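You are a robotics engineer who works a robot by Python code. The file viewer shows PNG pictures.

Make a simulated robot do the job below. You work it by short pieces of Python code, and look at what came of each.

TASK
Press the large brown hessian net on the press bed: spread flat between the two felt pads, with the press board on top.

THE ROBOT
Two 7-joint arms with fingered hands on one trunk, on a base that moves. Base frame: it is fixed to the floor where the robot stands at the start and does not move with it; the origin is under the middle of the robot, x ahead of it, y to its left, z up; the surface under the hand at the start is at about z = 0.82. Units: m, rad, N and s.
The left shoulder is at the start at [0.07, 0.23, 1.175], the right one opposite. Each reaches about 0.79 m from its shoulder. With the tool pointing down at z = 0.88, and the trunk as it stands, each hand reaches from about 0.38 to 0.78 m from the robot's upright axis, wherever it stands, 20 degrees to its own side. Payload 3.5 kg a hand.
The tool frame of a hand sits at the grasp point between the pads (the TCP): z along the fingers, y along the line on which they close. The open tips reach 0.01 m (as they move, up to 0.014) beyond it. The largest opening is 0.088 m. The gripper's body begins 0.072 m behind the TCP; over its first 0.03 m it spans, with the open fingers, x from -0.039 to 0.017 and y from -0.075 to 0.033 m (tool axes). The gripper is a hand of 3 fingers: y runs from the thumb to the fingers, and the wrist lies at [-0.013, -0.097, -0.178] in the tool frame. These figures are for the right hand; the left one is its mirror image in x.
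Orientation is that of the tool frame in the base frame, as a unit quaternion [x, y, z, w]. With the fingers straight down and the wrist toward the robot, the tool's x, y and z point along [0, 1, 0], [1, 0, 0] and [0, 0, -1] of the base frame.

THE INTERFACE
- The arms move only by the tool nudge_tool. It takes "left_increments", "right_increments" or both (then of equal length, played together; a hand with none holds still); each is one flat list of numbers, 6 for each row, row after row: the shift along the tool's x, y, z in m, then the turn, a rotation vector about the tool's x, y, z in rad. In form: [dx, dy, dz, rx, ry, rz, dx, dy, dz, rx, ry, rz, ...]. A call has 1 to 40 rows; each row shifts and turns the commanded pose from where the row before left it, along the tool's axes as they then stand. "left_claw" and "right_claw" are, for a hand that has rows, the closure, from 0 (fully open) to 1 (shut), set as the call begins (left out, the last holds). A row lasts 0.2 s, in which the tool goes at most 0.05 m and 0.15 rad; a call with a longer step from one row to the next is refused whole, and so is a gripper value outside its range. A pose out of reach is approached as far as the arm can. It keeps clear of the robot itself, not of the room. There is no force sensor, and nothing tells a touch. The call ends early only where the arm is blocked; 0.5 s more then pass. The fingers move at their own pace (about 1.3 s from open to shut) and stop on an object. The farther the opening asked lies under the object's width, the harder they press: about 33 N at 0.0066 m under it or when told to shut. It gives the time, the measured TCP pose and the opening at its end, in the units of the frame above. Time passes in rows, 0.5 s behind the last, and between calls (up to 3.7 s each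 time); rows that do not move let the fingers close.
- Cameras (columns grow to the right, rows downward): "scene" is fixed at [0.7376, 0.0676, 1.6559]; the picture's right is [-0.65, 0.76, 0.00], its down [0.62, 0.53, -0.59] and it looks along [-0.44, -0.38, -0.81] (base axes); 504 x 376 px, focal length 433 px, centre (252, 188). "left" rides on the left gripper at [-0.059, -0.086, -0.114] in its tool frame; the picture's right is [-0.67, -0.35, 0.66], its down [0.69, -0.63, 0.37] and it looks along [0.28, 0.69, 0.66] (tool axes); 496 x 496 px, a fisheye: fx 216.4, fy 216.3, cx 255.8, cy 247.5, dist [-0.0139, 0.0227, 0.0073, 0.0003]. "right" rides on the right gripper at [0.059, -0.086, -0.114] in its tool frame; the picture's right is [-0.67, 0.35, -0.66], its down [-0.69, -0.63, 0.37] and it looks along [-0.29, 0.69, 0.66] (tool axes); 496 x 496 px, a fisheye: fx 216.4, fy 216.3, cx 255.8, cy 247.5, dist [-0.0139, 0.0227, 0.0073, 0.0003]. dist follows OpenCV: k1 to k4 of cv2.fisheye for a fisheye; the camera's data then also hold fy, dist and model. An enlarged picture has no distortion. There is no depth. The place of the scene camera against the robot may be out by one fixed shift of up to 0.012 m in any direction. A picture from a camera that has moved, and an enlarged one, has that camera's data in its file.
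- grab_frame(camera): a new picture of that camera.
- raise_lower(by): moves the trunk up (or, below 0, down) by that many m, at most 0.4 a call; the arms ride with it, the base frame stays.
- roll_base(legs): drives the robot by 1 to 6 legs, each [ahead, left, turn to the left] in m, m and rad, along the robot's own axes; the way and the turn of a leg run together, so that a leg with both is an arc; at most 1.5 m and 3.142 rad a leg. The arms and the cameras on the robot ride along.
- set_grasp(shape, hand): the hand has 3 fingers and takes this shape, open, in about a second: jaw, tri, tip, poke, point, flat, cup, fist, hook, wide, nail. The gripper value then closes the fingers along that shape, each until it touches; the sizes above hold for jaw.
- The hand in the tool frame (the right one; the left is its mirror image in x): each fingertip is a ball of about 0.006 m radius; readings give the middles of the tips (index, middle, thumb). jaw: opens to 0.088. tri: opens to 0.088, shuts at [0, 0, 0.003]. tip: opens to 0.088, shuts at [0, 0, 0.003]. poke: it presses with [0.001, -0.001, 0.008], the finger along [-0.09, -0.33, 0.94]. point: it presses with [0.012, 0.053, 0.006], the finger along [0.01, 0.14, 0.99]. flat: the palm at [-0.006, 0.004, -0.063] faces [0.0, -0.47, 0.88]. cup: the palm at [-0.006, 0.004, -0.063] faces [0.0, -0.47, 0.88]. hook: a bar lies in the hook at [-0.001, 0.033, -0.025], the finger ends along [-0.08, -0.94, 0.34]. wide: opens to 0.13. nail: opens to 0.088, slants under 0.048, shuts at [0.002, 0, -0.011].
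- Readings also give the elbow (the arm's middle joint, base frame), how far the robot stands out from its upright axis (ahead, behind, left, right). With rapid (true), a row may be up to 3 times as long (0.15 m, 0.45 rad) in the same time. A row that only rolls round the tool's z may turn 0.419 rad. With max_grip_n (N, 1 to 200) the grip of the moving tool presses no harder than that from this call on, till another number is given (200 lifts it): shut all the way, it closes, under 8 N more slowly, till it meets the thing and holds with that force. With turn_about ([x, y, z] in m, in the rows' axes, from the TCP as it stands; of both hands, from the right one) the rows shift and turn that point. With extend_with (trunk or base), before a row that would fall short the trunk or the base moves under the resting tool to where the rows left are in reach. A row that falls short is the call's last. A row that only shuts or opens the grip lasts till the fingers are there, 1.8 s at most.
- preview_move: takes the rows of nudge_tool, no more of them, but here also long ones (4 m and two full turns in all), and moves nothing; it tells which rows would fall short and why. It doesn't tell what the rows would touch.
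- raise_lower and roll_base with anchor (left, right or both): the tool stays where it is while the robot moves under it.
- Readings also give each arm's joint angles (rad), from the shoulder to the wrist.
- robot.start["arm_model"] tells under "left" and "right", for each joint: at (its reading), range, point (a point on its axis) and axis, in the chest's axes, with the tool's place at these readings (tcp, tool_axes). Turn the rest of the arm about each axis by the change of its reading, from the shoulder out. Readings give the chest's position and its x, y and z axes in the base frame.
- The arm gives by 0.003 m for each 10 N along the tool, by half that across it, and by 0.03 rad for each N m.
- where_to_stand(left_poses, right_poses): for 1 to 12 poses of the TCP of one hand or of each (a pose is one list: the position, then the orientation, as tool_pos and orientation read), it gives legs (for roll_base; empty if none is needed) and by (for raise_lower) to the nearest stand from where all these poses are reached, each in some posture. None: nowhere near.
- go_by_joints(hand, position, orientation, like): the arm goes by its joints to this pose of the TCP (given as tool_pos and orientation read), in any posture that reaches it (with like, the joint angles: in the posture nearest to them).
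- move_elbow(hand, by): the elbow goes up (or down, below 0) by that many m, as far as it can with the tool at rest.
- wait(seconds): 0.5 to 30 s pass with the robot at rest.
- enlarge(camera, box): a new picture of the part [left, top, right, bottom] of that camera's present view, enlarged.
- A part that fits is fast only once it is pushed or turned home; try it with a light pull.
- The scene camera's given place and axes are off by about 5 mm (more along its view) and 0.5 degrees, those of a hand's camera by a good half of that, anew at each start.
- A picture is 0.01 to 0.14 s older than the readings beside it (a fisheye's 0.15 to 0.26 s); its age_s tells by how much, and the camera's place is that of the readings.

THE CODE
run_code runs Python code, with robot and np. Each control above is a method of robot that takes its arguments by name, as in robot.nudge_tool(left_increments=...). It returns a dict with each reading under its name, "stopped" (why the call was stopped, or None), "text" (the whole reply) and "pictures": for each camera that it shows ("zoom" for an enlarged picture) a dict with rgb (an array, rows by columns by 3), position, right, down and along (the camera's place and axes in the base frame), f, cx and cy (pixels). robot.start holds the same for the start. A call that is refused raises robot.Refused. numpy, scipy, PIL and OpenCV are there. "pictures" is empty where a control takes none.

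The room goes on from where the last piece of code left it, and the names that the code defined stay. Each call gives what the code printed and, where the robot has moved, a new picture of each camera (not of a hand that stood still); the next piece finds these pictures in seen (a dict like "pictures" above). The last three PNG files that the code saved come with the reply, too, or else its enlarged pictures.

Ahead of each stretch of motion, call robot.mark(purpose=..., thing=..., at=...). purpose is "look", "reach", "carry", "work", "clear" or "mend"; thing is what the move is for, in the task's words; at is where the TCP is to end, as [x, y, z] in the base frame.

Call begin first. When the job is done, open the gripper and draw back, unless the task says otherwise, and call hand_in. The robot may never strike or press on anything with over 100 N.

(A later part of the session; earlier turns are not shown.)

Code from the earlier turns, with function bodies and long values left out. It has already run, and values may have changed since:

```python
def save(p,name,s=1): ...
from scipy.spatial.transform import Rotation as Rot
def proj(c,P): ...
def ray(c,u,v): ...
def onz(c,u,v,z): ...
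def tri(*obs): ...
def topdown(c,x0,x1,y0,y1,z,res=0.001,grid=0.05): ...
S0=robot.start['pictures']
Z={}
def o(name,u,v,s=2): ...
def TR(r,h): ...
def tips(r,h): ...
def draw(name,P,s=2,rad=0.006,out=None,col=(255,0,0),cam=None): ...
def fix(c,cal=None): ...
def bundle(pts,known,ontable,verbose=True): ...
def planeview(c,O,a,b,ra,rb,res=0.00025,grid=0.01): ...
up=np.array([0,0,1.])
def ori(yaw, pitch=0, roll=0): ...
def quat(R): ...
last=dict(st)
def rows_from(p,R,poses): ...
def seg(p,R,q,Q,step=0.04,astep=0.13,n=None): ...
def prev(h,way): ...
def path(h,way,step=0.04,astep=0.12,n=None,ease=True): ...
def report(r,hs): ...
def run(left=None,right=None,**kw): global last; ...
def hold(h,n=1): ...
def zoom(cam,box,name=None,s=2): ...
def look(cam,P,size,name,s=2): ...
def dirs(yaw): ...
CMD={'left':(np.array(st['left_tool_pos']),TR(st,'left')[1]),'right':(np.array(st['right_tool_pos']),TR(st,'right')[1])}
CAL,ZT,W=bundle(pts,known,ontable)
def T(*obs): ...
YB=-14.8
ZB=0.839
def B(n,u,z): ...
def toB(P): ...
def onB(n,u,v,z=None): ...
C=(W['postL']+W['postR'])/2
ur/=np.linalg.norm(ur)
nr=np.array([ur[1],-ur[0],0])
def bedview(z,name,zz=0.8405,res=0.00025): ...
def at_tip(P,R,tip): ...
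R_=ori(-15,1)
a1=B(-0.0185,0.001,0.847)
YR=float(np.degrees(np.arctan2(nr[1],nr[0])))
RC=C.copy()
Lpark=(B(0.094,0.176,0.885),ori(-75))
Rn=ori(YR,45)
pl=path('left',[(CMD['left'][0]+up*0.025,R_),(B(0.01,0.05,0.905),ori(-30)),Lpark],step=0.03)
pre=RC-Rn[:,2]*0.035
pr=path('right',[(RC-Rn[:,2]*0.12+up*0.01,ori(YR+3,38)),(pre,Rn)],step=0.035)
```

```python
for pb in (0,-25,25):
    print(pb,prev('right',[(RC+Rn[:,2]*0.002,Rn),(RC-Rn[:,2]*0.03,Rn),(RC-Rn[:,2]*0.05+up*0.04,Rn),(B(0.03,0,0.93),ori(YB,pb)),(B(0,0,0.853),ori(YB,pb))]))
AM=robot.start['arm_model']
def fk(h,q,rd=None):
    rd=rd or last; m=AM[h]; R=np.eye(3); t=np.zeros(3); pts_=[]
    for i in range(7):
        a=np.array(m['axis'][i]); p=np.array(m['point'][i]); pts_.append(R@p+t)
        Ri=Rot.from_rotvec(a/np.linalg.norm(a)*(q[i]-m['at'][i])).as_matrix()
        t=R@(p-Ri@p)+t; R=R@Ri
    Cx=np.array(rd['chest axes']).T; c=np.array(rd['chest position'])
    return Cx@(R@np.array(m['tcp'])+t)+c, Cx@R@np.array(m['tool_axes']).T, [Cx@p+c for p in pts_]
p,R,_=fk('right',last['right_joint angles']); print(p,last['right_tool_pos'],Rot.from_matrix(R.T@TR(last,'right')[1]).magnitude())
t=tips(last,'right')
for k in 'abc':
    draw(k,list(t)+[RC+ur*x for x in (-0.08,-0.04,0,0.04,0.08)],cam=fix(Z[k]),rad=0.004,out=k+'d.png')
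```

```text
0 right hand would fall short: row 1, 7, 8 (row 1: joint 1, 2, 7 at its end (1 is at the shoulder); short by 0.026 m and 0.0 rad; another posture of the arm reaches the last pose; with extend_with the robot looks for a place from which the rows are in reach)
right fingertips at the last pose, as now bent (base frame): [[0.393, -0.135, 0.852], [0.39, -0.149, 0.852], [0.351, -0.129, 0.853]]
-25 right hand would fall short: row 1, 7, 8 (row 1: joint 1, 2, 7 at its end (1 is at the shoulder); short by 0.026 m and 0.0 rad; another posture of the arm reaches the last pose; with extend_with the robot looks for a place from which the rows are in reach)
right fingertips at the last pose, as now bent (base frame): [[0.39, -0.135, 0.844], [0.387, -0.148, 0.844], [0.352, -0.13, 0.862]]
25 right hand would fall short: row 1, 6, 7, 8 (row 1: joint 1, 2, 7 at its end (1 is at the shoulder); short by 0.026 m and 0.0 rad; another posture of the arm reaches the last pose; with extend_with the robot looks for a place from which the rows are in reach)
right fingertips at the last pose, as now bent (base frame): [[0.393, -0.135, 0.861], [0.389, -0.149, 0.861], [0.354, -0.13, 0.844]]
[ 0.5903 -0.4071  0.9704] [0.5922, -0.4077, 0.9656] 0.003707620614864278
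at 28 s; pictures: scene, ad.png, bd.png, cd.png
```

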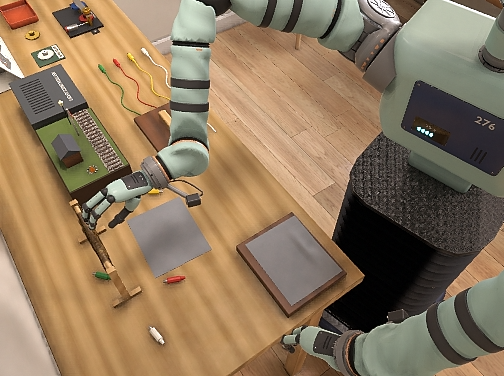

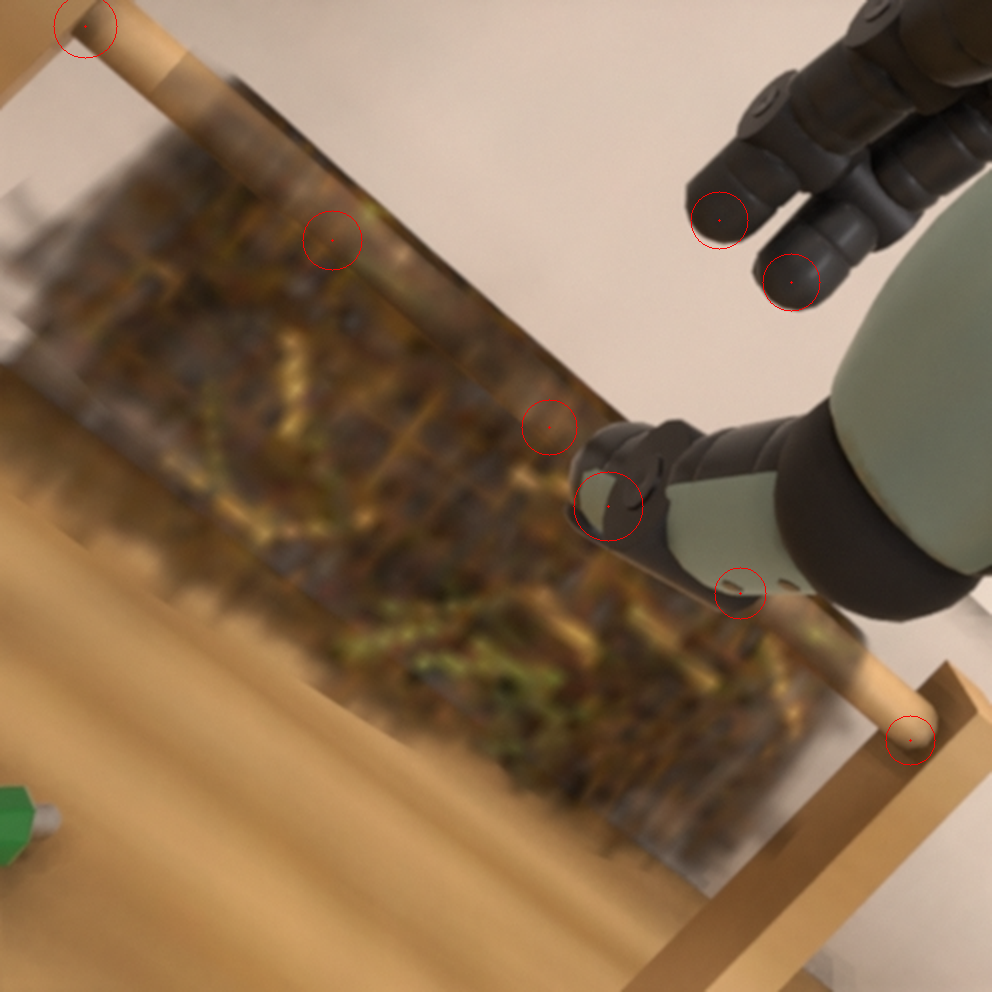

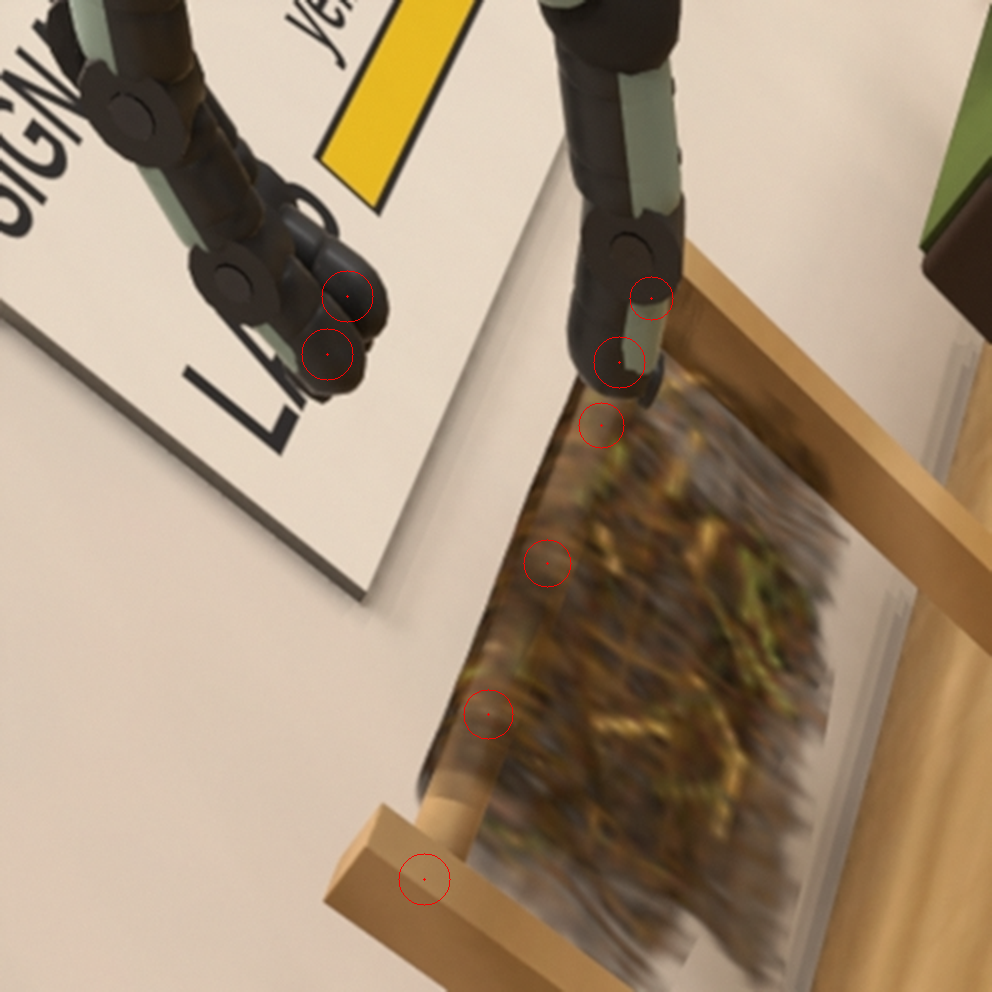

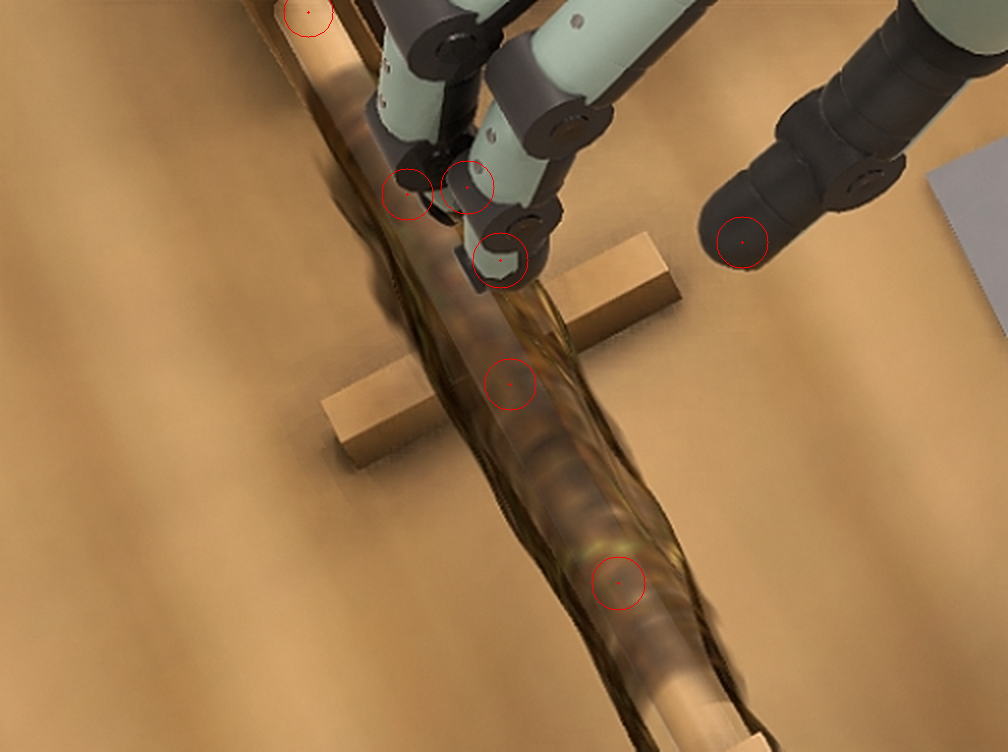

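```python
RG=np.array(AM['right']['range'])
def fkj(h,q):
    m=AM[h]; R=np.eye(3); t=np.zeros(3); A=[];Pn=[]
    for i in range(7):
        a=np.array(m['axis'][i]); a/=np.linalg.norm(a); p=np.array(m['point'][i]); A.append(R@a); Pn.append(R@p+t)
        th=q[i]-m['at'][i]; K=np.array([[0,-a[2],a[1]],[a[2],0,-a[0]],[-a[1],a[0],0]]); Ri=np.eye(3)+np.sin(th)*K+(1-np.cos(th))*K@K
        t=R@(p-Ri@p)+t; R=R@Ri
    Cx=np.array(last['chest axes']).T; c=np.array(last['chest position'])
    p=Cx@(R@np.array(m['tcp'])+t)+c; Rt=Cx@R@np.array(m['tool_axes']).T
    A=np.array(A)@Cx.T; Pn=np.array(Pn)@Cx.T+c
    J=np.vstack([np.cross(A,p-Pn).T,A.T]); return p,Rt,J,Pn
def ik(h,P,Q,q,it=60,null=0.0):
    q=np.array(q,float); mid=RG.mean(1); half=(RG[:,1]-RG[:,0])/2
    for k in range(it):
        p,R,J,Pn=fkj(h,q); e=np.concatenate([P-p,Rot.from_matrix(Q@R.T).as_rotvec()*0.3]); J=J.copy(); J[3:]*=0.3
        Jp=J.T@np.linalg.inv(J@J.T+1e-4*np.eye(6)); dq=Jp@e
        if null and k<it-3:
            x=(q-mid)/half; dq+=(np.eye(7)-np.linalg.pinv(J)@J)@(-null*x**5/half)
        dq*=min(1,0.4/max(np.abs(dq).max(),1e-9)); q=np.clip(q+dq,RG[:,0],RG[:,1])
    p,R,J,Pn=fkj(h,q)
    return q,np.linalg.norm(P-p)+0.3*Rot.from_matrix(Q@R.T).magnitude(),Pn
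def margin(q): return np.minimum(q-RG[:,0],RG[:,1]-q).min()
rng=np.random.default_rng(0); sols=[]
for i in range(120):
    q,e,Pn=ik('right',pre,Rn,rng.uniform(RG[:,0],RG[:,1]),it=70,null=0.3)
    if e<1e-3 and not any(np.abs(q-s).max()<0.35 for s,_ in sols): sols.append((q,Pn))
for q,Pn in sorted(sols,key=lambda s:-margin(s[0])): print(q.round(2),'m',round(margin(q),2),'elbow',Pn[3].round(2),'dist',np.abs(q-last['right_joint angles']).max().round(2))
```

```text
[ 0.31  0.96 -0.15  1.92  0.11 -0.95  1.36] m 0.59 elbow [ 0.14 -0.48  0.97] dist 1.58
[ 0.33  0.45  0.24  1.92  0.28 -0.92  0.6 ] m 0.59 elbow [ 0.15 -0.37  0.88] dist 2.35
[ 0.42  0.2   0.43  1.93  0.38 -0.94  0.22] m 0.59 elbow [ 0.17 -0.3   0.87] dist 2.72
[ 0.45  1.27 -0.5   1.93  0.05 -1.03  1.84] m 0.59 elbow [ 0.15 -0.51  1.06] dist 1.61
[ 0.76  1.46 -0.97  1.94  0.04 -1.1   2.19] m 0.57 elbow [ 0.18 -0.52  1.12] dist 1.91
[ 1.08  1.52 -1.38  1.95  0.03 -1.16  2.39] m 0.56 elbow [ 0.19 -0.51  1.16] dist 2.24
[ 1.11  1.52 -1.41  1.95  2.54  1.16 -1.37] m 0.33 elbow [ 0.19 -0.51  1.16] dist 4.32
[ 0.6   1.39 -0.74  1.94  2.61  1.07 -1.67] m 0.26 elbow [ 0.17 -0.52  1.1 ] dist 4.61
[ 0.39  1.18 -0.38  1.92  2.68  1.   -1.98] m 0.19 elbow [ 0.15 -0.51  1.03] dist 4.92
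[ 1.7  -0.23  2.17  1.94  0.64 -1.39 -1.4 ] m 0.17 elbow [ 0.34 -0.1   1.1 ] dist 4.34
at 28 s; pictures: none, as the robot has not moved
```

```python
gB=(W['B_nearL']+W['B_nearR'])/2+0.03*dirs(-19)[0]; gB[2]=0.83
HC=(W['hdl_L']+W['hdl_R'])/2; HC[2]=0.846
seq=[('grasp',RC,Rn),('lift',RC-Rn[:,2]*0.05+up*0.04,Rn),('bed-25',B(0.03,0,0.92),ori(YB,-25)),('bed0',B(0,0,0.853),ori(YB,0)),('bed15',B(0,0,0.853),ori(YB,15)),('up',B(0,0,0.92),ori(YB)),('padB',gB,ori(-19)),('upB',gB+up*0.12,ori(-19)),('bedB',B(-0.02,0,0.855),ori(YB)),('mid',[0.40,-0.42,0.95],ori(-15)),('board',HC,ori(-14)),('up',HC+up*0.08,ori(-14)),('mid',[0.40,-0.40,0.93],ori(-15)),('bed',B(0,0,0.87),ori(YB))]
def simulate(q,p,R,seq,null=0.1):
    for name,P,Q in seq:
        worst=9;err=0
        for pp,RR in seg(p,R,P,Q,step=0.03,astep=0.1):
            q,e,Pn=ik('right',pp,RR,q,it=8,null=null); worst=min(worst,margin(q)); err=max(err,e)
        p,R=np.array(P,float),Q
        print(f'  {name:7s}',q.round(2),'m',round(worst,2),'err',round(err,4),'elb',Pn[3].round(2))
qn=np.array(last['right_joint angles'])
for q0 in ([1.08,1.52,-1.38,1.95,0.03,-1.16,2.39],[0.31,0.96,-0.15,1.92,0.11,-0.95,1.36],[1.11,1.52,-1.41,1.95,2.54,1.16,-1.37]):
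    print(q0); simulate(np.array(q0),pre,Rn,seq)
    print('  swing',[fkj('right',qn+(np.array(q0)-qn)*t)[0].round(2).tolist() for t in (0.1,0.25,0.5,0.75,0.9)])
```

```text
[1.08, 1.52, -1.38, 1.95, 0.03, -1.16, 2.39]
  grasp   [ 1.04  1.43 -1.36  1.81 -0.04 -1.09  2.39] m 0.61 err 0.0 elb [ 0.21 -0.51  1.14]
  lift    [ 1.09  1.62 -1.27  2.06  0.17 -1.14  2.27] m 0.45 err 0.0 elb [ 0.17 -0.52  1.18]
  bed-25  [ 1.46  1.09 -1.33  2.19  1.84 -1.74  2.23] m 0.21 err 0.0 elb [ 0.31 -0.43  1.16]
  bed0    [ 1.35  0.91 -1.6   2.43  1.29 -2.1   2.86] m 0.09 err 0.0 elb [ 0.33 -0.4   1.11]
  bed15   [ 0.98  0.79 -1.43  2.45  1.17 -2.68  3.  ] m 0.0 err 0.0133 elb [ 0.29 -0.39  1.01]
  up      [ 1.17  0.91 -1.15  2.51  1.71 -2.53  2.92] m 0.0 err 0.0007 elb [ 0.31 -0.41  1.07]
  padB    [ 0.52  1.41 -0.76  2.1   0.94 -1.29  1.75] m 0.0 err 0.0 elb [ 0.15 -0.52  1.09]
  upB     [ 0.68  1.64 -0.63  2.22  1.35 -1.41  1.71] m 0.29 err 0.0 elb [ 0.14 -0.53  1.17]
  bedB    [ 0.9   0.8  -1.18  2.47  1.4  -2.57  2.83] m 0.01 err 0.0 elb [ 0.27 -0.4   1.  ]
  mid     [ 0.37  2.11 -0.62  2.29  1.17 -0.75  1.58] m 0.0 err 0.0417 elb [ 0.08 -0.51  1.29]
  board   [ 1.42  2.21 -2.26  1.89 -0.18  0.02  1.93] m 0.22 err 0.0 elb [ 0.01 -0.52  1.25]
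  up      [ 0.87  2.36 -1.68  1.99 -0.15  0.16  1.99] m 0.21 err 0.0 elb [ 0.   -0.48  1.31]
  mid     [-0.24  2.33 -0.17  2.29  0.82 -0.59  2.03] m 0.2 err 0.0 elb [ 0.14 -0.47  1.33]
  bed     [-1.15  2.57  1.08  2.39  1.22 -1.6   2.9 ] m 0.0 err 0.2086 elb [ 0.25 -0.42  1.26]
  swing [[0.58, -0.47, 1.03], [0.55, -0.56, 1.08], [0.5, -0.62, 1.07], [0.53, -0.57, 1.0], [0.57, -0.48, 0.97]]
[0.31, 0.96, -0.15, 1.92, 0.11, -0.95, 1.36]
  grasp   [ 0.37  0.91 -0.19  1.78  0.02 -0.84  1.35] m 0.66 err 0.0 elb [ 0.15 -0.47  0.96]
  lift    [ 0.34  1.04 -0.09  2.02  0.3  -1.08  1.34] m 0.49 err 0.0 elb [ 0.14 -0.49  1.  ]
  bed-25  [ 1.05  0.91 -0.82  2.17  1.98 -2.31  2.4 ] m 0.24 err 0.0 elb [ 0.3  -0.42  1.06]
  bed0    [ 0.93  0.84 -1.19  2.42  1.31 -2.41  2.7 ] m 0.09 err 0.0 elb [ 0.28 -0.41  1.01]
  bed15   [ 0.8   0.75 -1.26  2.45  1.04 -2.67  2.8 ] m 0.06 err 0.0 elb [ 0.25 -0.4   0.97]
  up      [ 1.07  0.86 -1.05  2.51  1.78 -2.7   2.96] m 0.0 err 0.0 elb [ 0.3  -0.4   1.05]
  padB    [ 0.34  1.27 -0.49  2.09  0.97 -1.41  1.62] m 0.01 err 0.0 elb [ 0.13 -0.52  1.05]
  upB     [ 0.48  1.5  -0.34  2.21  1.38 -1.57  1.67] m 0.3 err 0.0 elb [ 0.14 -0.53  1.13]
  bedB    [ 0.8   0.76 -1.09  2.47  1.4  -2.65  2.79] m 0.01 err 0.0 elb [ 0.26 -0.4   0.97]
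  mid     [ 0.14  2.19 -0.45  2.28  1.11 -0.65  1.65] m 0.0 err 0.0382 elb [ 0.09 -0.49  1.31]
  board   [ 1.42  2.21 -2.27  1.89 -0.24  0.02  1.99] m 0.23 err 0.0 elb [ 0.01 -0.52  1.25]
  up      [ 0.89  2.36 -1.69  1.99 -0.21  0.16  2.04] m 0.21 err 0.0 elb [ 0.   -0.48  1.31]
  mid     [-0.26  2.36 -0.18  2.29  0.78 -0.56  2.08] m 0.19 err 0.0 elb [ 0.14 -0.46  1.33]
  bed     [-1.15  2.57  1.08  2.39  1.22 -1.6   2.9 ] m 0.0 err 0.2086 elb [ 0.25 -0.42  1.26]
  swing [[0.58, -0.47, 1.02], [0.55, -0.56, 1.07], [0.49, -0.62, 1.06], [0.51, -0.58, 0.99], [0.56, -0.49, 0.96]]
[1.11, 1.52, -1.41, 1.95, 2.54, 1.16, -1.37]
  grasp   [ 1.09  1.43 -1.42  1.81  2.51  1.1  -1.32] m 0.34 err 0.0 elb [ 0.21 -0.51  1.14]
  lift    [ 1.19  1.63 -1.39  2.06  2.67  1.15 -1.46] m 0.19 err 0.0 elb [ 0.18 -0.52  1.19]
  bed-25  [ 0.88  0.72 -0.59  2.16  2.86  2.8  -2.96] m 0.0 err 0.4601 elb [ 0.28 -0.39  1.  ]
  bed0    [ 0.77  0.76 -1.02  2.42  2.42  2.53 -2.55] m 0.05 err 0.0 elb [ 0.25 -0.4   0.97]
  bed15   [ 0.92  0.78 -1.37  2.45  2.01  2.68 -2.46] m 0.06 err 0.0 elb [ 0.28 -0.4   0.99]
  up      [ 1.05  0.85 -1.03  2.51  2.59  2.73 -2.53] m 0.0 err 0.0 elb [ 0.3  -0.4   1.04]
  padB    [ 0.17  0.69  0.01  2.08  2.86  1.78 -3.  ] m 0.0 err 0.044 elb [ 0.1  -0.43  0.91]
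  upB     [ 0.36  0.92  0.1   2.21  2.86  2.18 -3.  ] m 0.0 err 0.1005 elb [ 0.15 -0.47  0.97]
  bedB    [ 0.81  0.76 -1.1   2.47  2.34  2.65 -2.55] m 0.0 err 0.0649 elb [ 0.26 -0.4   0.97]
  mid     [ 0.03  0.92  0.49  2.34  2.86  2.02 -3.  ] m 0.0 err 0.2473 elb [ 0.06 -0.49  0.97]
  board   [-1.15  1.27  1.12  2.16  2.86  0.11 -1.42] m 0.0 err 0.5834 elb [-0.09 -0.51  1.18]
  up      [-1.15  1.26  0.94  1.93  1.73 -0.76  0.28] m 0.0 err 0.5078 elb [-0.09 -0.51  1.18]
  mid     [-0.35  1.79  0.22  2.28  1.21 -1.08  1.56] m 0.08 err 0.0 elb [ 0.08 -0.54  1.2 ]
  bed     [-1.15  2.57  1.08  2.39  1.22 -1.6   2.9 ] m 0.0 err 0.2086 elb [ 0.25 -0.42  1.26]
  swing [[0.55, -0.49, 0.97], [0.49, -0.54, 0.95], [0.47, -0.47, 0.94], [0.54, -0.42, 0.99], [0.58, -0.42, 0.99]]
at 28 s; pictures: none, as the robot has not moved
```

```python
def simulate2(q,p,R,seq,d,null=0.1,verbose=False):
    d=np.array(d); out=[]
    for pp in np.linspace(0,1,6): q,e,Pn=ik('right',p-d*pp,R,q,it=10,null=null)
    out.append(f'start {q.round(2)} e{e:.3f}')
    for name,P,Q in seq:
        worst=9;err=0
        for pp,RR in seg(p,R,P,Q,step=0.03,astep=0.1):
            q,e,Pn=ik('right',pp-d,RR,q,it=7,null=null); worst=min(worst,margin(q)); err=max(err,e)
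        p,R=np.array(P,float),Q
        out.append(f'{name}:{worst:.2f}'+(f'!{err:.2f}' if err>0.003 else '')+(f' {q.round(2)} {(Pn[3]+d).round(2)}\n' if verbose else ''))
    print('   ',' '.join(out))
for d in ([-0.07,0,0],[-0.11,0,0],[-0.11,-0.05,0],[-0.11,0.05,0],[-0.1,0,0.07],[-0.1,0,-0.07]):
    print(d)
    for q0 in (qn,[0.31,0.96,-0.15,1.92,0.11,-0.95,1.36]):
        simulate2(np.array(q0),pre,Rn,seq,d)
```

```text
[-0.07, 0, 0]
    start [-1.15  2.57  0.65  1.5   0.12 -1.04  2.97] e0.121 grasp:0.00!0.22 lift:0.00!0.15 bed-25:0.00!0.16 bed0:0.00!0.24 bed15:0.00!0.30 up:0.00!0.25 padB:0.00!0.12 upB:0.00!0.02 bedB:0.00!0.24 mid:0.00!0.19 board:0.40 up:0.31 mid:0.26 bed:0.00!0.22
    start [ 0.55  0.89 -0.25  1.63  0.09 -0.84  1.29] e0.000 grasp:0.96 lift:0.77 bed-25:0.41 bed0:0.32 bed15:0.26 up:0.12 padB:0.26 upB:0.57 bedB:0.25 mid:0.19 board:0.47 up:0.52 mid:0.43 bed:0.23
[-0.11, 0, 0]
    start [-1.15  2.57  0.67  1.33  0.11 -0.93  2.98] e0.211 grasp:0.00!0.31 lift:0.00!0.24 bed-25:0.00!0.21 bed0:0.00!0.26 bed15:0.00!0.32 up:0.00!0.27 padB:0.00!0.15 upB:0.00!0.09 bedB:0.00!0.26 mid:0.00!0.20 board:0.28 up:0.35 mid:0.15 bed:0.00!0.24
    start [ 0.68  0.85 -0.31  1.44  0.06 -0.76  1.26] e0.000 grasp:1.16 lift:0.95 bed-25:0.43 bed0:0.47 bed15:0.39 up:0.29 padB:0.41 upB:0.74 bedB:0.40 mid:0.34 board:0.60 up:0.62 mid:0.57 bed:0.38
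[-0.11, -0.05, 0]
    start [-1.15  2.57  0.75  1.42  0.24 -1.05  2.89] e0.232 grasp:0.00!0.33 lift:0.00!0.26 bed-25:0.00!0.28 bed0:0.00!0.34 bed15:0.00!0.40 up:0.00!0.35 padB:0.00!0.24 upB:0.00!0.12 bedB:0.00!0.34 mid:0.00!0.29 board:0.21 up:0.15 mid:0.09 bed:0.00!0.32
    start [ 0.7   0.75 -0.33  1.51  0.02 -0.89  1.29] e0.000 grasp:1.09 lift:0.89 bed-25:0.00!0.01 bed0:0.15 bed15:0.48 up:0.09 padB:0.24 upB:0.69 bedB:0.45 mid:0.36 board:0.50 up:0.59 mid:0.46 bed:0.40
[-0.11, 0.05, 0]
    start [-1.15  2.57  0.66  1.23 -0.05 -0.82  3.  ] e0.206 grasp:0.00!0.31 lift:0.00!0.23 bed-25:0.00!0.15 bed0:0.00!0.19 bed15:0.00!0.24 up:0.00!0.18 padB:0.00!0.13 upB:0.00!0.07 bedB:0.00!0.18 mid:0.00!0.12 board:0.00!0.26 up:0.20 mid:0.21 bed:0.00!0.16
    start [ 0.68  0.93 -0.31  1.34  0.1  -0.61  1.22] e0.000 grasp:1.11 lift:1.04 bed-25:0.70 bed0:0.41 bed15:0.33 up:0.31 padB:0.37 upB:0.82 bedB:0.34 mid:0.33 board:0.73 up:0.36 mid:0.21 bed:0.00!0.16
[-0.1, 0, 0.07]
    start [-1.15  2.57  0.69  1.36  0.11 -1.12  3.  ] e0.319 grasp:0.00!0.42 lift:0.00!0.33 bed-25:0.00!0.27 bed0:0.00!0.37 bed15:0.00!0.41 up:0.00!0.37 padB:0.00!0.28 upB:0.00!0.21 bedB:0.00!0.36 mid:0.00!0.31 board:0.00!0.37 up:0.00!0.35 mid:0.00!0.04 bed:0.00!0.34
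    start [ 0.59  0.74 -0.29  1.35 -0.21 -0.62  1.35] e0.000 grasp:1.06 lift:1.00 bed-25:0.38 bed0:0.48 bed15:0.52 up:0.45 padB:0.47 upB:0.75 bedB:0.48 mid:0.41 board:0.63 up:0.68 mid:0.60 bed:0.45
[-0.1, 0, -0.07]
    start [-1.15  2.57  0.8   1.4   0.19 -0.82  2.66] e0.050 grasp:0.00!0.16 lift:0.00!0.08 bed-25:0.00!0.16 bed0:0.00!0.17 bed15:0.00!0.21 up:0.00!0.17 padB:0.00!0.07 upB:0.05 bedB:0.00!0.16 mid:0.00!0.11 board:0.39 up:0.49 mid:0.29 bed:0.00!0.15
    start [ 0.74  0.95 -0.29  1.57  0.3  -0.92  1.21] e0.000 grasp:1.02 lift:0.87 bed-25:0.49 bed0:0.34 bed15:0.24 up:0.25 padB:0.33 upB:0.68 bedB:0.28 mid:0.23 board:0.44 up:0.31 mid:0.32 bed:0.29
at 28 s; pictures: none, as the robot has not moved
```

```python
d=np.array([-0.11,0,0]); P2=RC-Rn[:,2]*0.09+up*0.02
q2,e,_=ik('right',P2-d,Rn,[0.68,0.85,-0.31,1.44,0.06,-0.76,1.26],null=0.05); print(P2,q2,e)
for t in np.linspace(0,1,9):
    p,R,J,Pn=fkj('right',qn+(q2-qn)*t); print(round(t,2),'tcp',(p+d).round(3),'cam',(p+d+R@[0.059,-0.086,-0.114]).round(2),'wrist',(Pn[5]+d).round(2),'elb',(Pn[3]+d).round(2))
sc=dict(S0['scene'],cam='scene'); print('legs on floor',onz(sc,297,48,0),onz(sc,268,25,0))
print('dio corner',T(('fRR',347,435),('rackS',309,17)))
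```

```text
[ 0.5541 -0.3998  1.0236] [ 0.635   0.9501 -0.2428  1.7068  0.2752 -0.9913  1.2498] 4.761719260693515e-16
0.0 tcp [ 0.48  -0.407  0.97 ] cam [ 0.36 -0.31  0.99] wrist [ 0.29 -0.37  1.03] elb [ 0.13 -0.44  1.25]
0.12 tcp [ 0.473 -0.499  1.055] cam [ 0.37 -0.39  1.05] wrist [ 0.29 -0.42  1.09] elb [ 0.08 -0.47  1.27]
0.25 tcp [ 0.444 -0.576  1.107] cam [ 0.36 -0.45  1.09] wrist [ 0.27 -0.47  1.12] elb [ 0.02 -0.5   1.27]
0.38 tcp [ 0.412 -0.632  1.121] cam [ 0.34 -0.5   1.1 ] wrist [ 0.25 -0.51  1.13] elb [-0.02 -0.52  1.24]
0.5 tcp [ 0.394 -0.66   1.102] cam [ 0.33 -0.52  1.09] wrist [ 0.24 -0.53  1.12] elb [-0.04 -0.54  1.19]
0.62 tcp [ 0.404 -0.653  1.063] cam [ 0.34 -0.51  1.07] wrist [ 0.25 -0.52  1.1 ] elb [-0.03 -0.54  1.13]
0.75 tcp [ 0.442 -0.606  1.026] cam [ 0.37 -0.47  1.04] wrist [ 0.28 -0.5   1.08] elb [-0.   -0.53  1.07]
0.88 tcp [ 0.498 -0.521  1.009] cam [ 0.4  -0.4   1.03] wrist [ 0.32 -0.44  1.07] elb [ 0.04 -0.5   1.03]
1.0 tcp [ 0.554 -0.4    1.024] cam [ 0.43 -0.31  1.04] wrist [ 0.36 -0.36  1.08] elb [ 0.11 -0.46  1.  ]
legs on floor [-1.1569 -1.1908  0.    ] [-1.2262 -1.478   0.    ]
dio corner (array([ 0.5417, -0.6107,  0.7931]), [0.0386, 0.0386])
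at 28 s; pictures: none, as the robot has not moved
```

```python
ql,e,_=ik('left',Lpark[0]-d,Lpark[1],last['left_joint angles'],null=0.1); print(ql,e)
assert e<1e-3
robot.mark(purpose='mend',thing='large brown hessian net',at=[float(v) for v in P2])
r=robot.roll_base(legs=[[-0.11,0,0]],anchor='left'); last=r; print(r['text'])
```

```text
[ 1.9466  0.3369 -2.478   0.9106 -2.5553 -0.7929 -1.2582] 3.304265970111835e-13
time: 31.0
left_tool_pos: [0.5086, 0.0119, 0.8869]
left_orientation: [0.991, 0.134, 0.0, 0.001]
left_gripper_width: 0.06
left_shape: jaw
left_fingertips: [[-0.0049, 0.0342, 0.0048], [0.009, 0.0347, 0.0032], [0.0005, -0.0346, 0.0028]]
left_joint angles: [1.983, 0.309, -2.578, 0.934, -2.388, -0.806, -1.337]
left_elbow: [0.258, 0.19, 1.214]
right_tool_pos: [0.4838, -0.4066, 0.9673]
right_orientation: [0.731, 0.564, 0.234, 0.305]
right_gripper_width: 0.0306
right_shape: jaw
right_fingertips: [[0.0044, 0.0207, 0.0035], [-0.009, 0.0208, 0.0022], [0.0003, -0.0219, 0.003]]
right_joint angles: [-1.143, 2.515, 0.592, 1.819, 0.138, -1.244, 2.965]
right_elbow: [0.1261, -0.4387, 1.2556]
trunk travel left (down, up): [-0.225, 0.229]
robot x, y, heading: [-0.1077, -0.0014, -0.003]
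stands out: [0.655, 0.25, 0.302, 0.517]
chest position: [-0.0942, -0.0005, 1.1486]
chest axes: [[0.9896, 0.002, -0.1438], [-0.0018, 1.0, 0.0012], [0.1438, -0.001, 0.9896]]
at 31 s; pictures: scene, right
```

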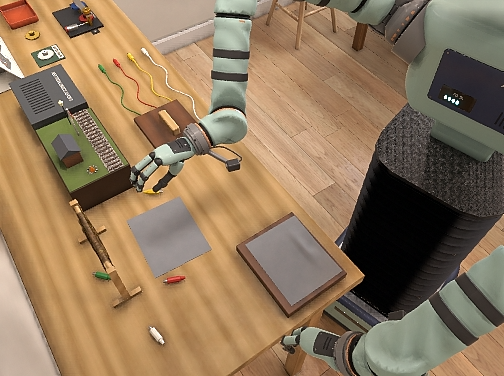

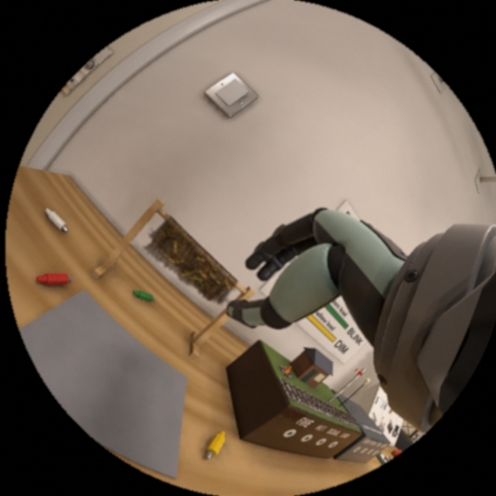

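```python
CMD['left']=TR(last,'left')
r=robot.go_by_joints(hand='right',position=[float(v) for v in P2],orientation=quat(Rn),like=[float(v) for v in q2]); last=r
CMD['right']=(P2.copy(),Rn); report(r,['right']); print(r['stopped'])
for pb in (0,-25,20):
    print(pb,prev('right',[(RC-Rn[:,2]*0.03,Rn),(RC+Rn[:,2]*0.002,Rn),(RC-Rn[:,2]*0.03,Rn),(RC-Rn[:,2]*0.05+up*0.04,Rn),(B(0.03,0,0.93),ori(YB,pb)),(B(0,0,0.853),ori(YB,pb))]).split('\n')[0])
```

```text
t 34.7 stopped None chest [-0.0939, -0.0022, 1.1489]
right pos [ 0.5535 -0.3997  1.0229] err [-0.0006  0.0001 -0.0007] rot err [0.0007 0.001  0.0015] w 0.0306
  tips tool [[0.0044, 0.0207, 0.0035], [-0.009, 0.0208, 0.0022], [0.0003, -0.0219, 0.003]] 
  tips [[0.5712, -0.3999, 1.035], [0.5669, -0.4126, 1.036], [0.5406, -0.396, 1.0053]] 
  q [0.679, 1.077, -0.391, 1.721, 0.271, -0.998, 1.431] elbow [0.1041, -0.4777, 1.0345]
None
0 every row is in reach
-25 every row is in reach
20 every row is in reach
at 35 s; pictures: scene, right
```

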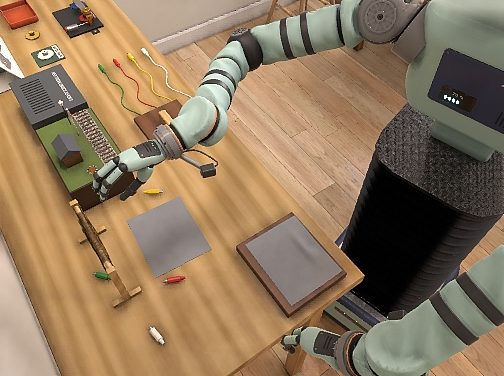

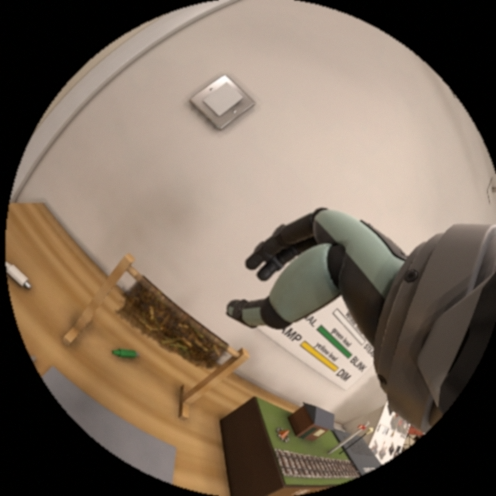

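```python
RC[2]=0.9405
gN=RC-Rn[:,2]*0.001
robot.mark(purpose='reach',thing='large brown hessian net',at=[float(v) for v in gN])
r=run(right=path('right',[(RC-Rn[:,2]*0.04,Rn),(gN,Rn)],step=0.018))
look('right',RC,0.10,'a'); look('left',RC,0.10,'b'); look('scene',RC,0.10,'c')
t=tips(last,'right')
for k in 'abc':
    draw(k,list(t)+[RC+ur*x for x in (-0.08,-0.04,0,0.04,0.08)],cam=fix(Z[k]),rad=0.004,out=k+'d.png')
```

```text
t 36.6 stopped None chest [-0.0936, -0.0021, 1.1491]
right pos [ 0.6157 -0.4158  0.9414] err [0.0008 0.0003 0.0002] rot err [ 0.0011  0.0004 -0.    ] w 0.0306
  tips tool [[0.0044, 0.0207, 0.0035], [-0.009, 0.0208, 0.0022], [0.0003, -0.0219, 0.003]] 
  tips [[0.6334, -0.416, 0.9536], [0.6291, -0.4287, 0.9545], [0.6029, -0.412, 0.9238]] 
  q [0.771, 0.878, -0.482, 1.283, -0.058, -0.667, 1.449] elbow [0.1378, -0.4326, 1.004]
at 37 s; pictures: scene, right, ad.png, bd.png, cd.png
```

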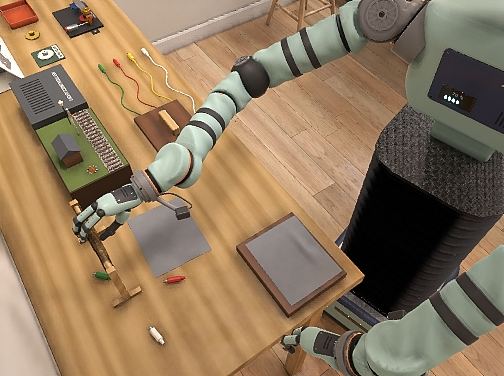

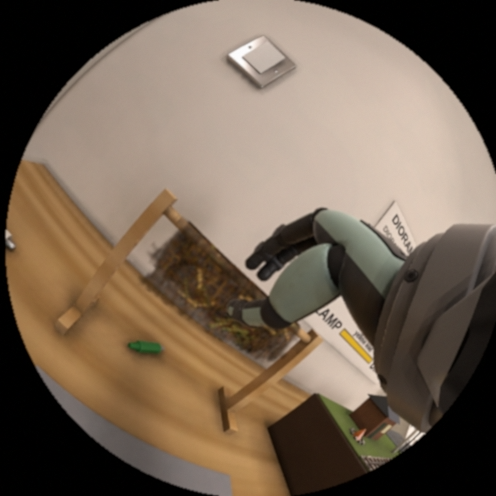

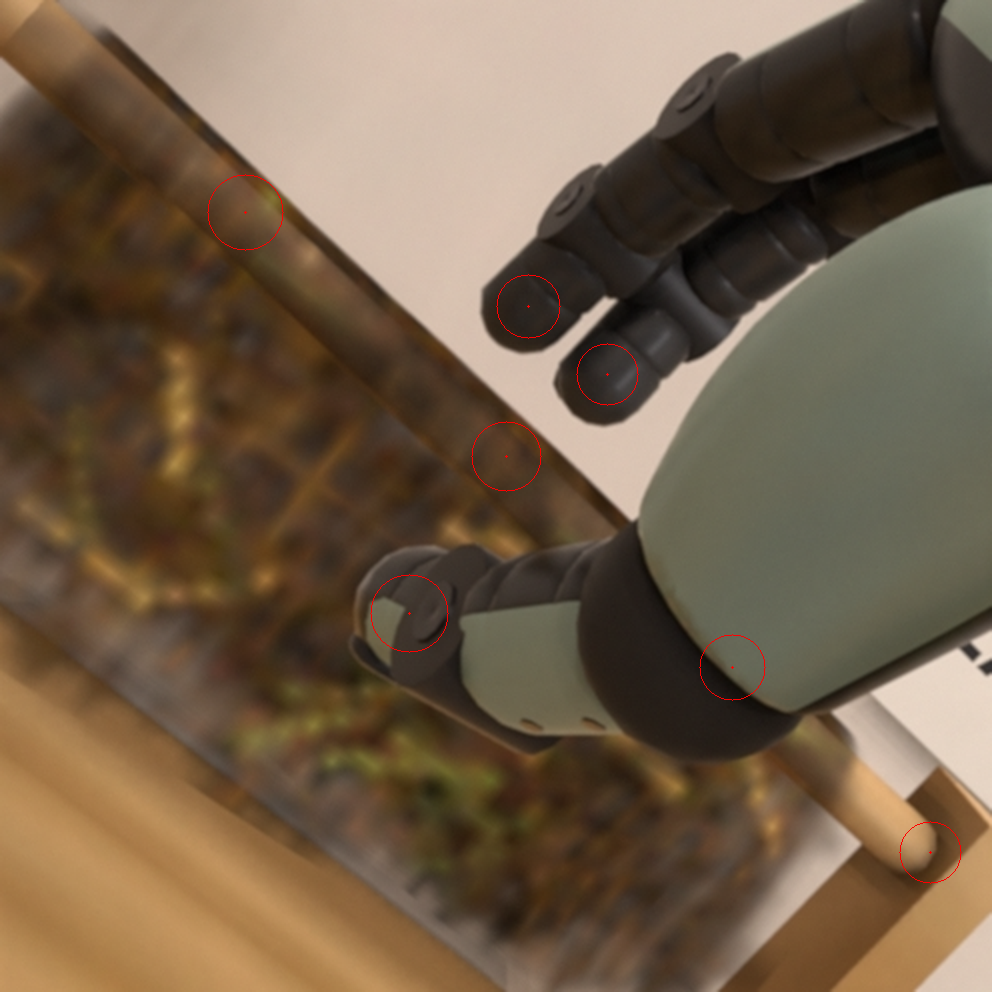

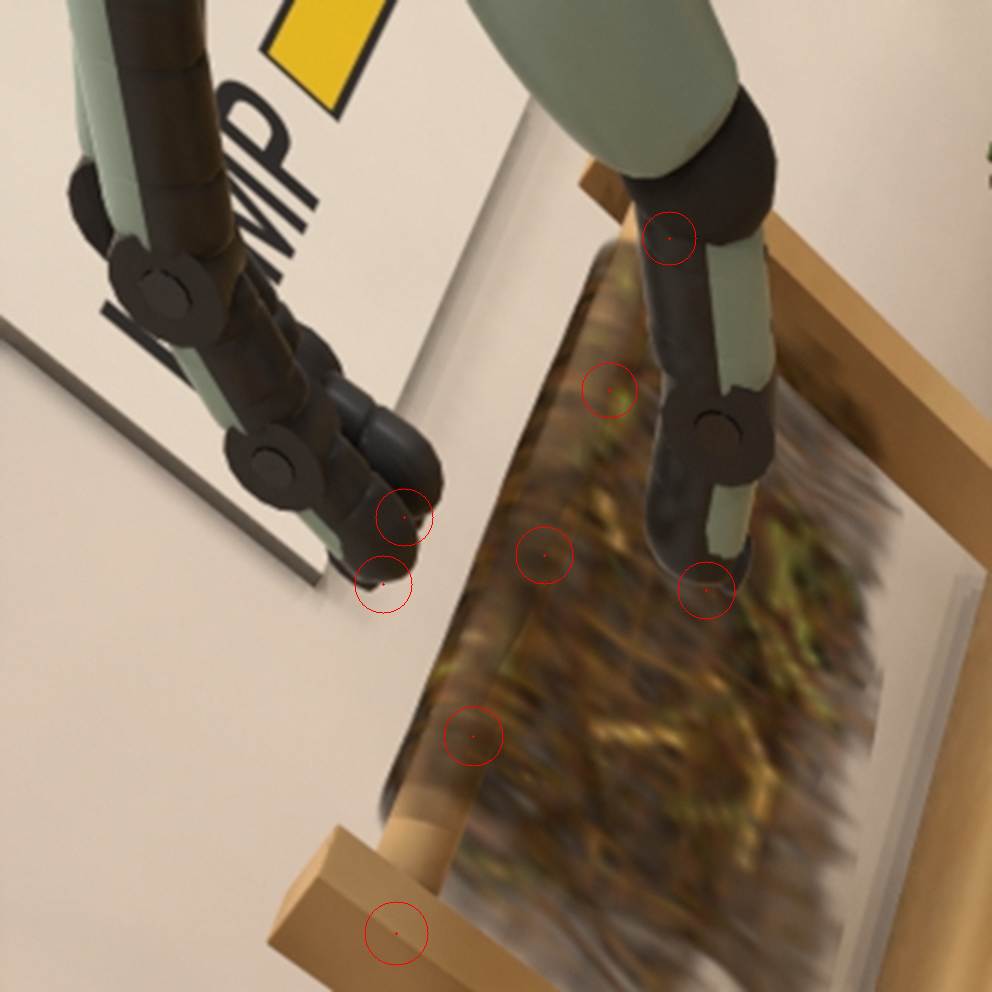

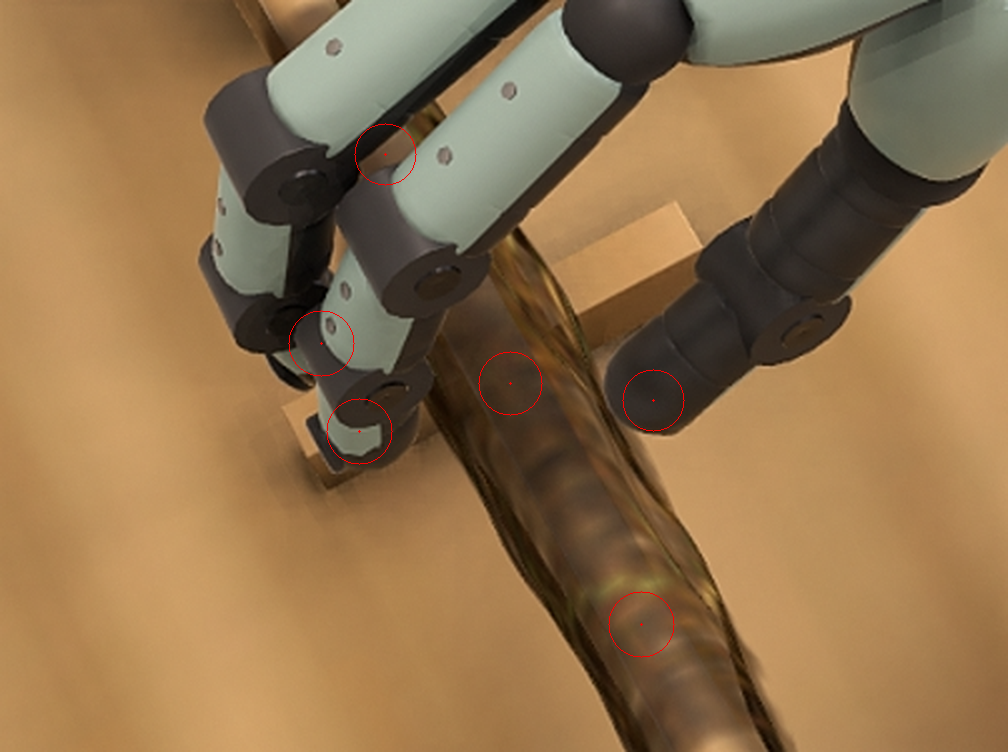

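```python
r=run(right=hold('right',1),right_claw=1.0,max_grip_n=2.5)
look('right',RC,0.10,'a'); look('left',RC,0.14,'b'); look('scene',RC,0.14,'c')
```

```text
t 38.1 stopped None chest [-0.0941, -0.0018, 1.1492]
right pos [ 0.6151 -0.4156  0.9427] err [0.0002 0.0005 0.0015] rot err [-0.0003 -0.0007 -0.0005] w 0.0001
  tips tool [[0.0056, 0.0075, 0.0048], [-0.01, 0.009, 0.0052], [0.0002, -0.0121, 0.0038]] 
  tips [[0.625, -0.4124, 0.9446], [0.6222, -0.4279, 0.9454], [0.6095, -0.4139, 0.9315]] 
  q [0.773, 0.878, -0.48, 1.283, -0.056, -0.668, 1.447] elbow [0.1406, -0.4348, 1.0103]
at 40 s; pictures: scene, right, a.png, b.png, c.png
```

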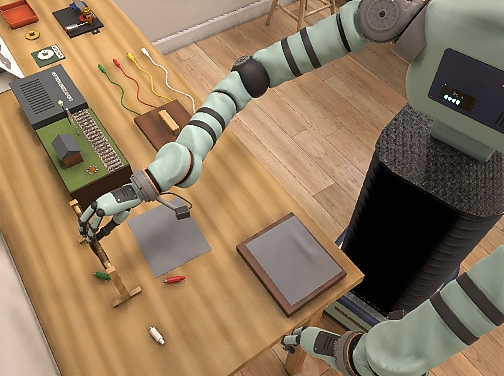

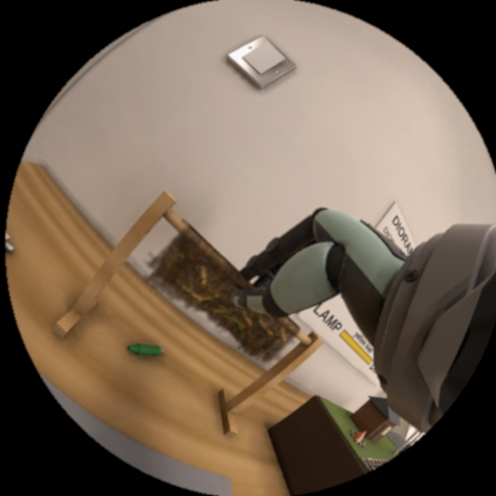

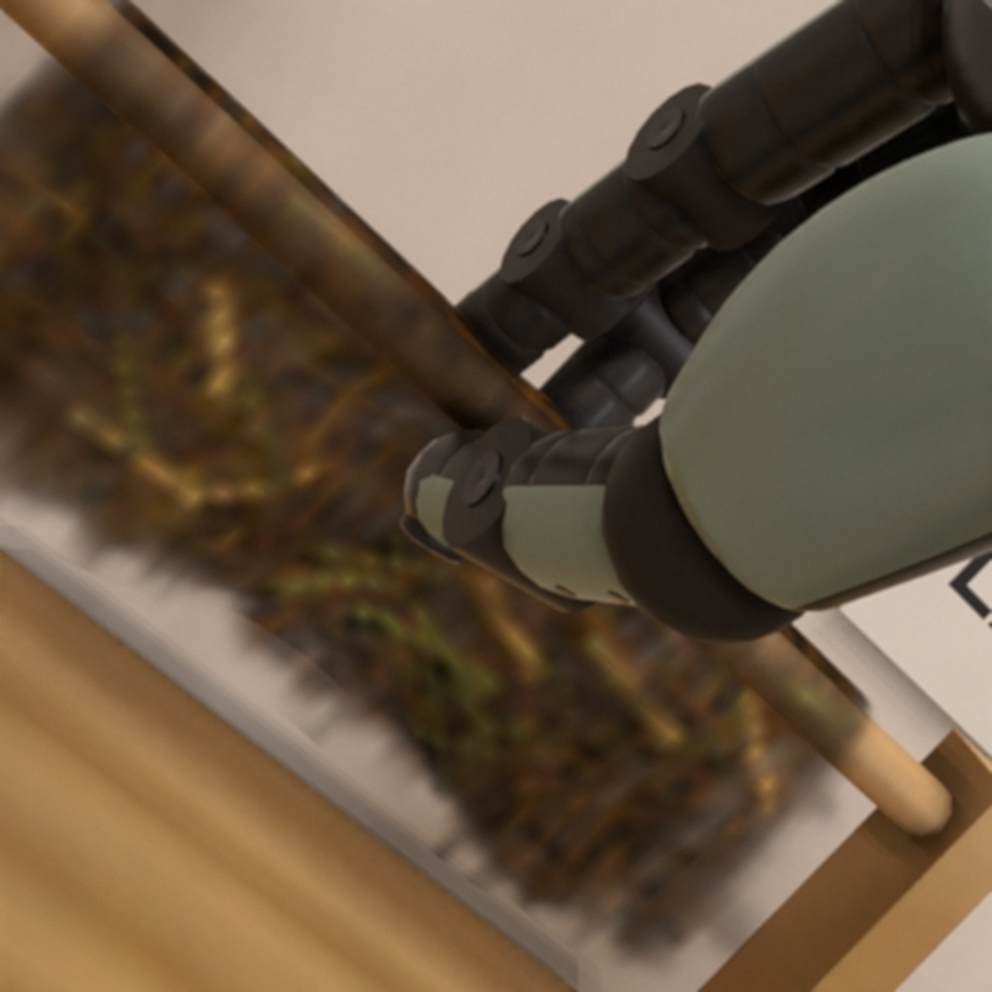

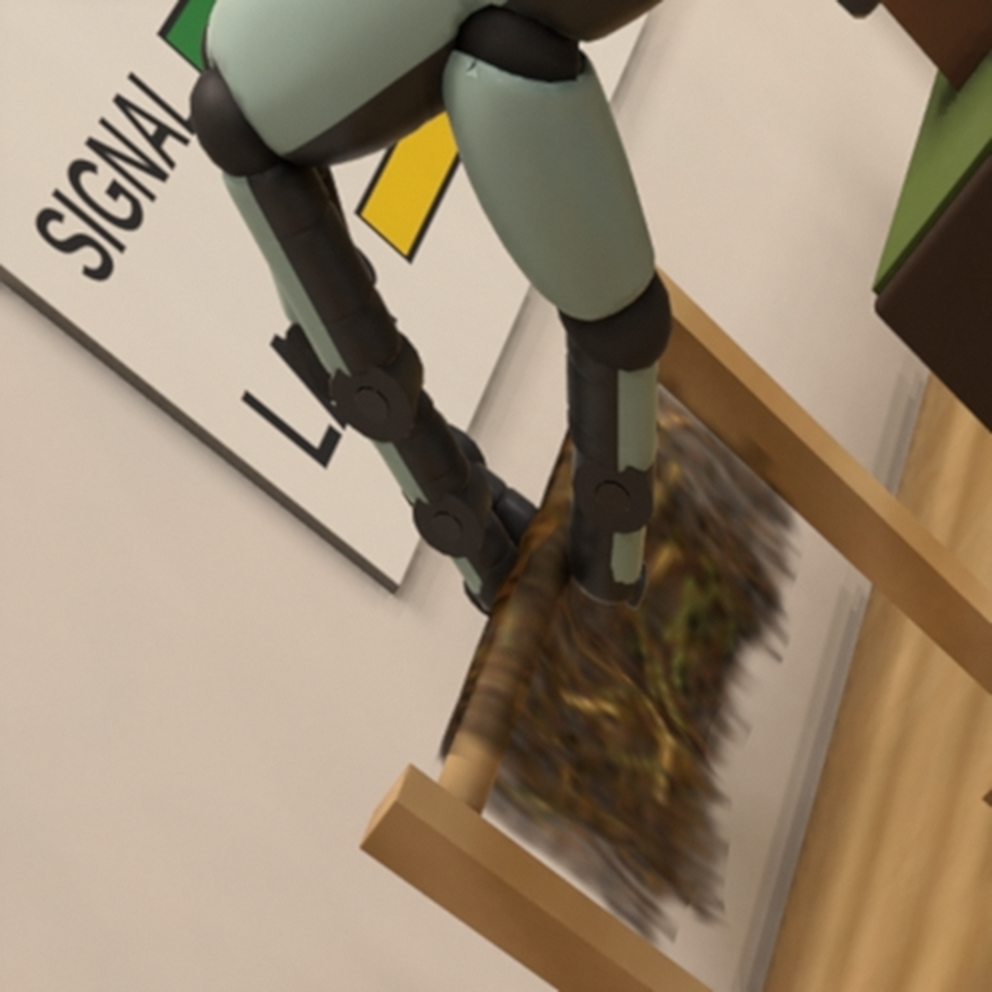

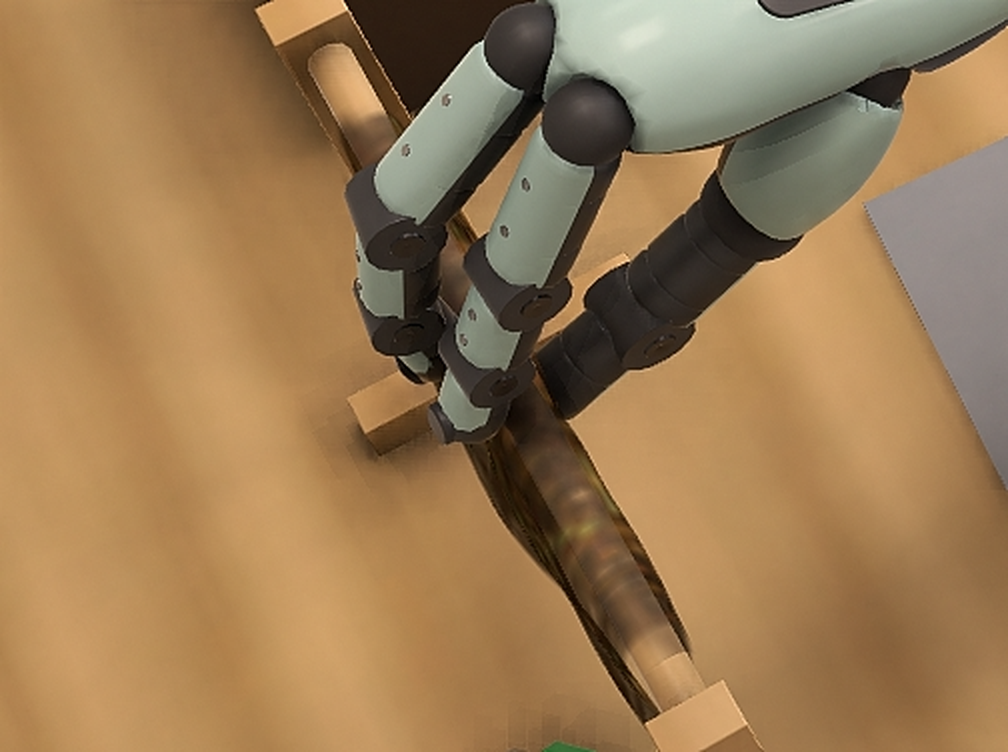

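```python
c0=zoom('scene',[55,190,150,315],None)
g=CMD['right'][0]-Rn[:,2]*0.006
robot.mark(purpose='carry',thing='large brown hessian net',at=[float(v) for v in B(0,0,0.855)])
r=run(right=path('right',[(g,Rn)],n=4,ease=False))
c1=zoom('scene',[55,190,150,315],None)
save(np.hstack([c0['rgb'][:,120:400],c1['rgb'][:,120:400]]),'cmp.png',2)
look('right',RC,0.10,'a'); look('left',RC,0.14,'b')
```

```text
t 44.7 stopped None chest [-0.0943, -0.0014, 1.149]
right pos [ 0.6101 -0.4142  0.9496] err [-0.0007  0.0008  0.0042] rot err [-0.0003 -0.0007 -0.0005] w 0.0001
  tips tool [[0.0055, 0.0024, 0.0038], [-0.0103, 0.004, 0.0042], [0.0004, -0.0078, 0.0023]] 
  tips [[0.6158, -0.41, 0.9486], [0.613, -0.4257, 0.9495], [0.6065, -0.4128, 0.9425]] 
  q [0.764, 0.89, -0.475, 1.319, -0.033, -0.691, 1.442] elbow [0.1339, -0.439, 1.0103]
at 46 s; pictures: scene, right, cmp.png, a.png, b.png
```

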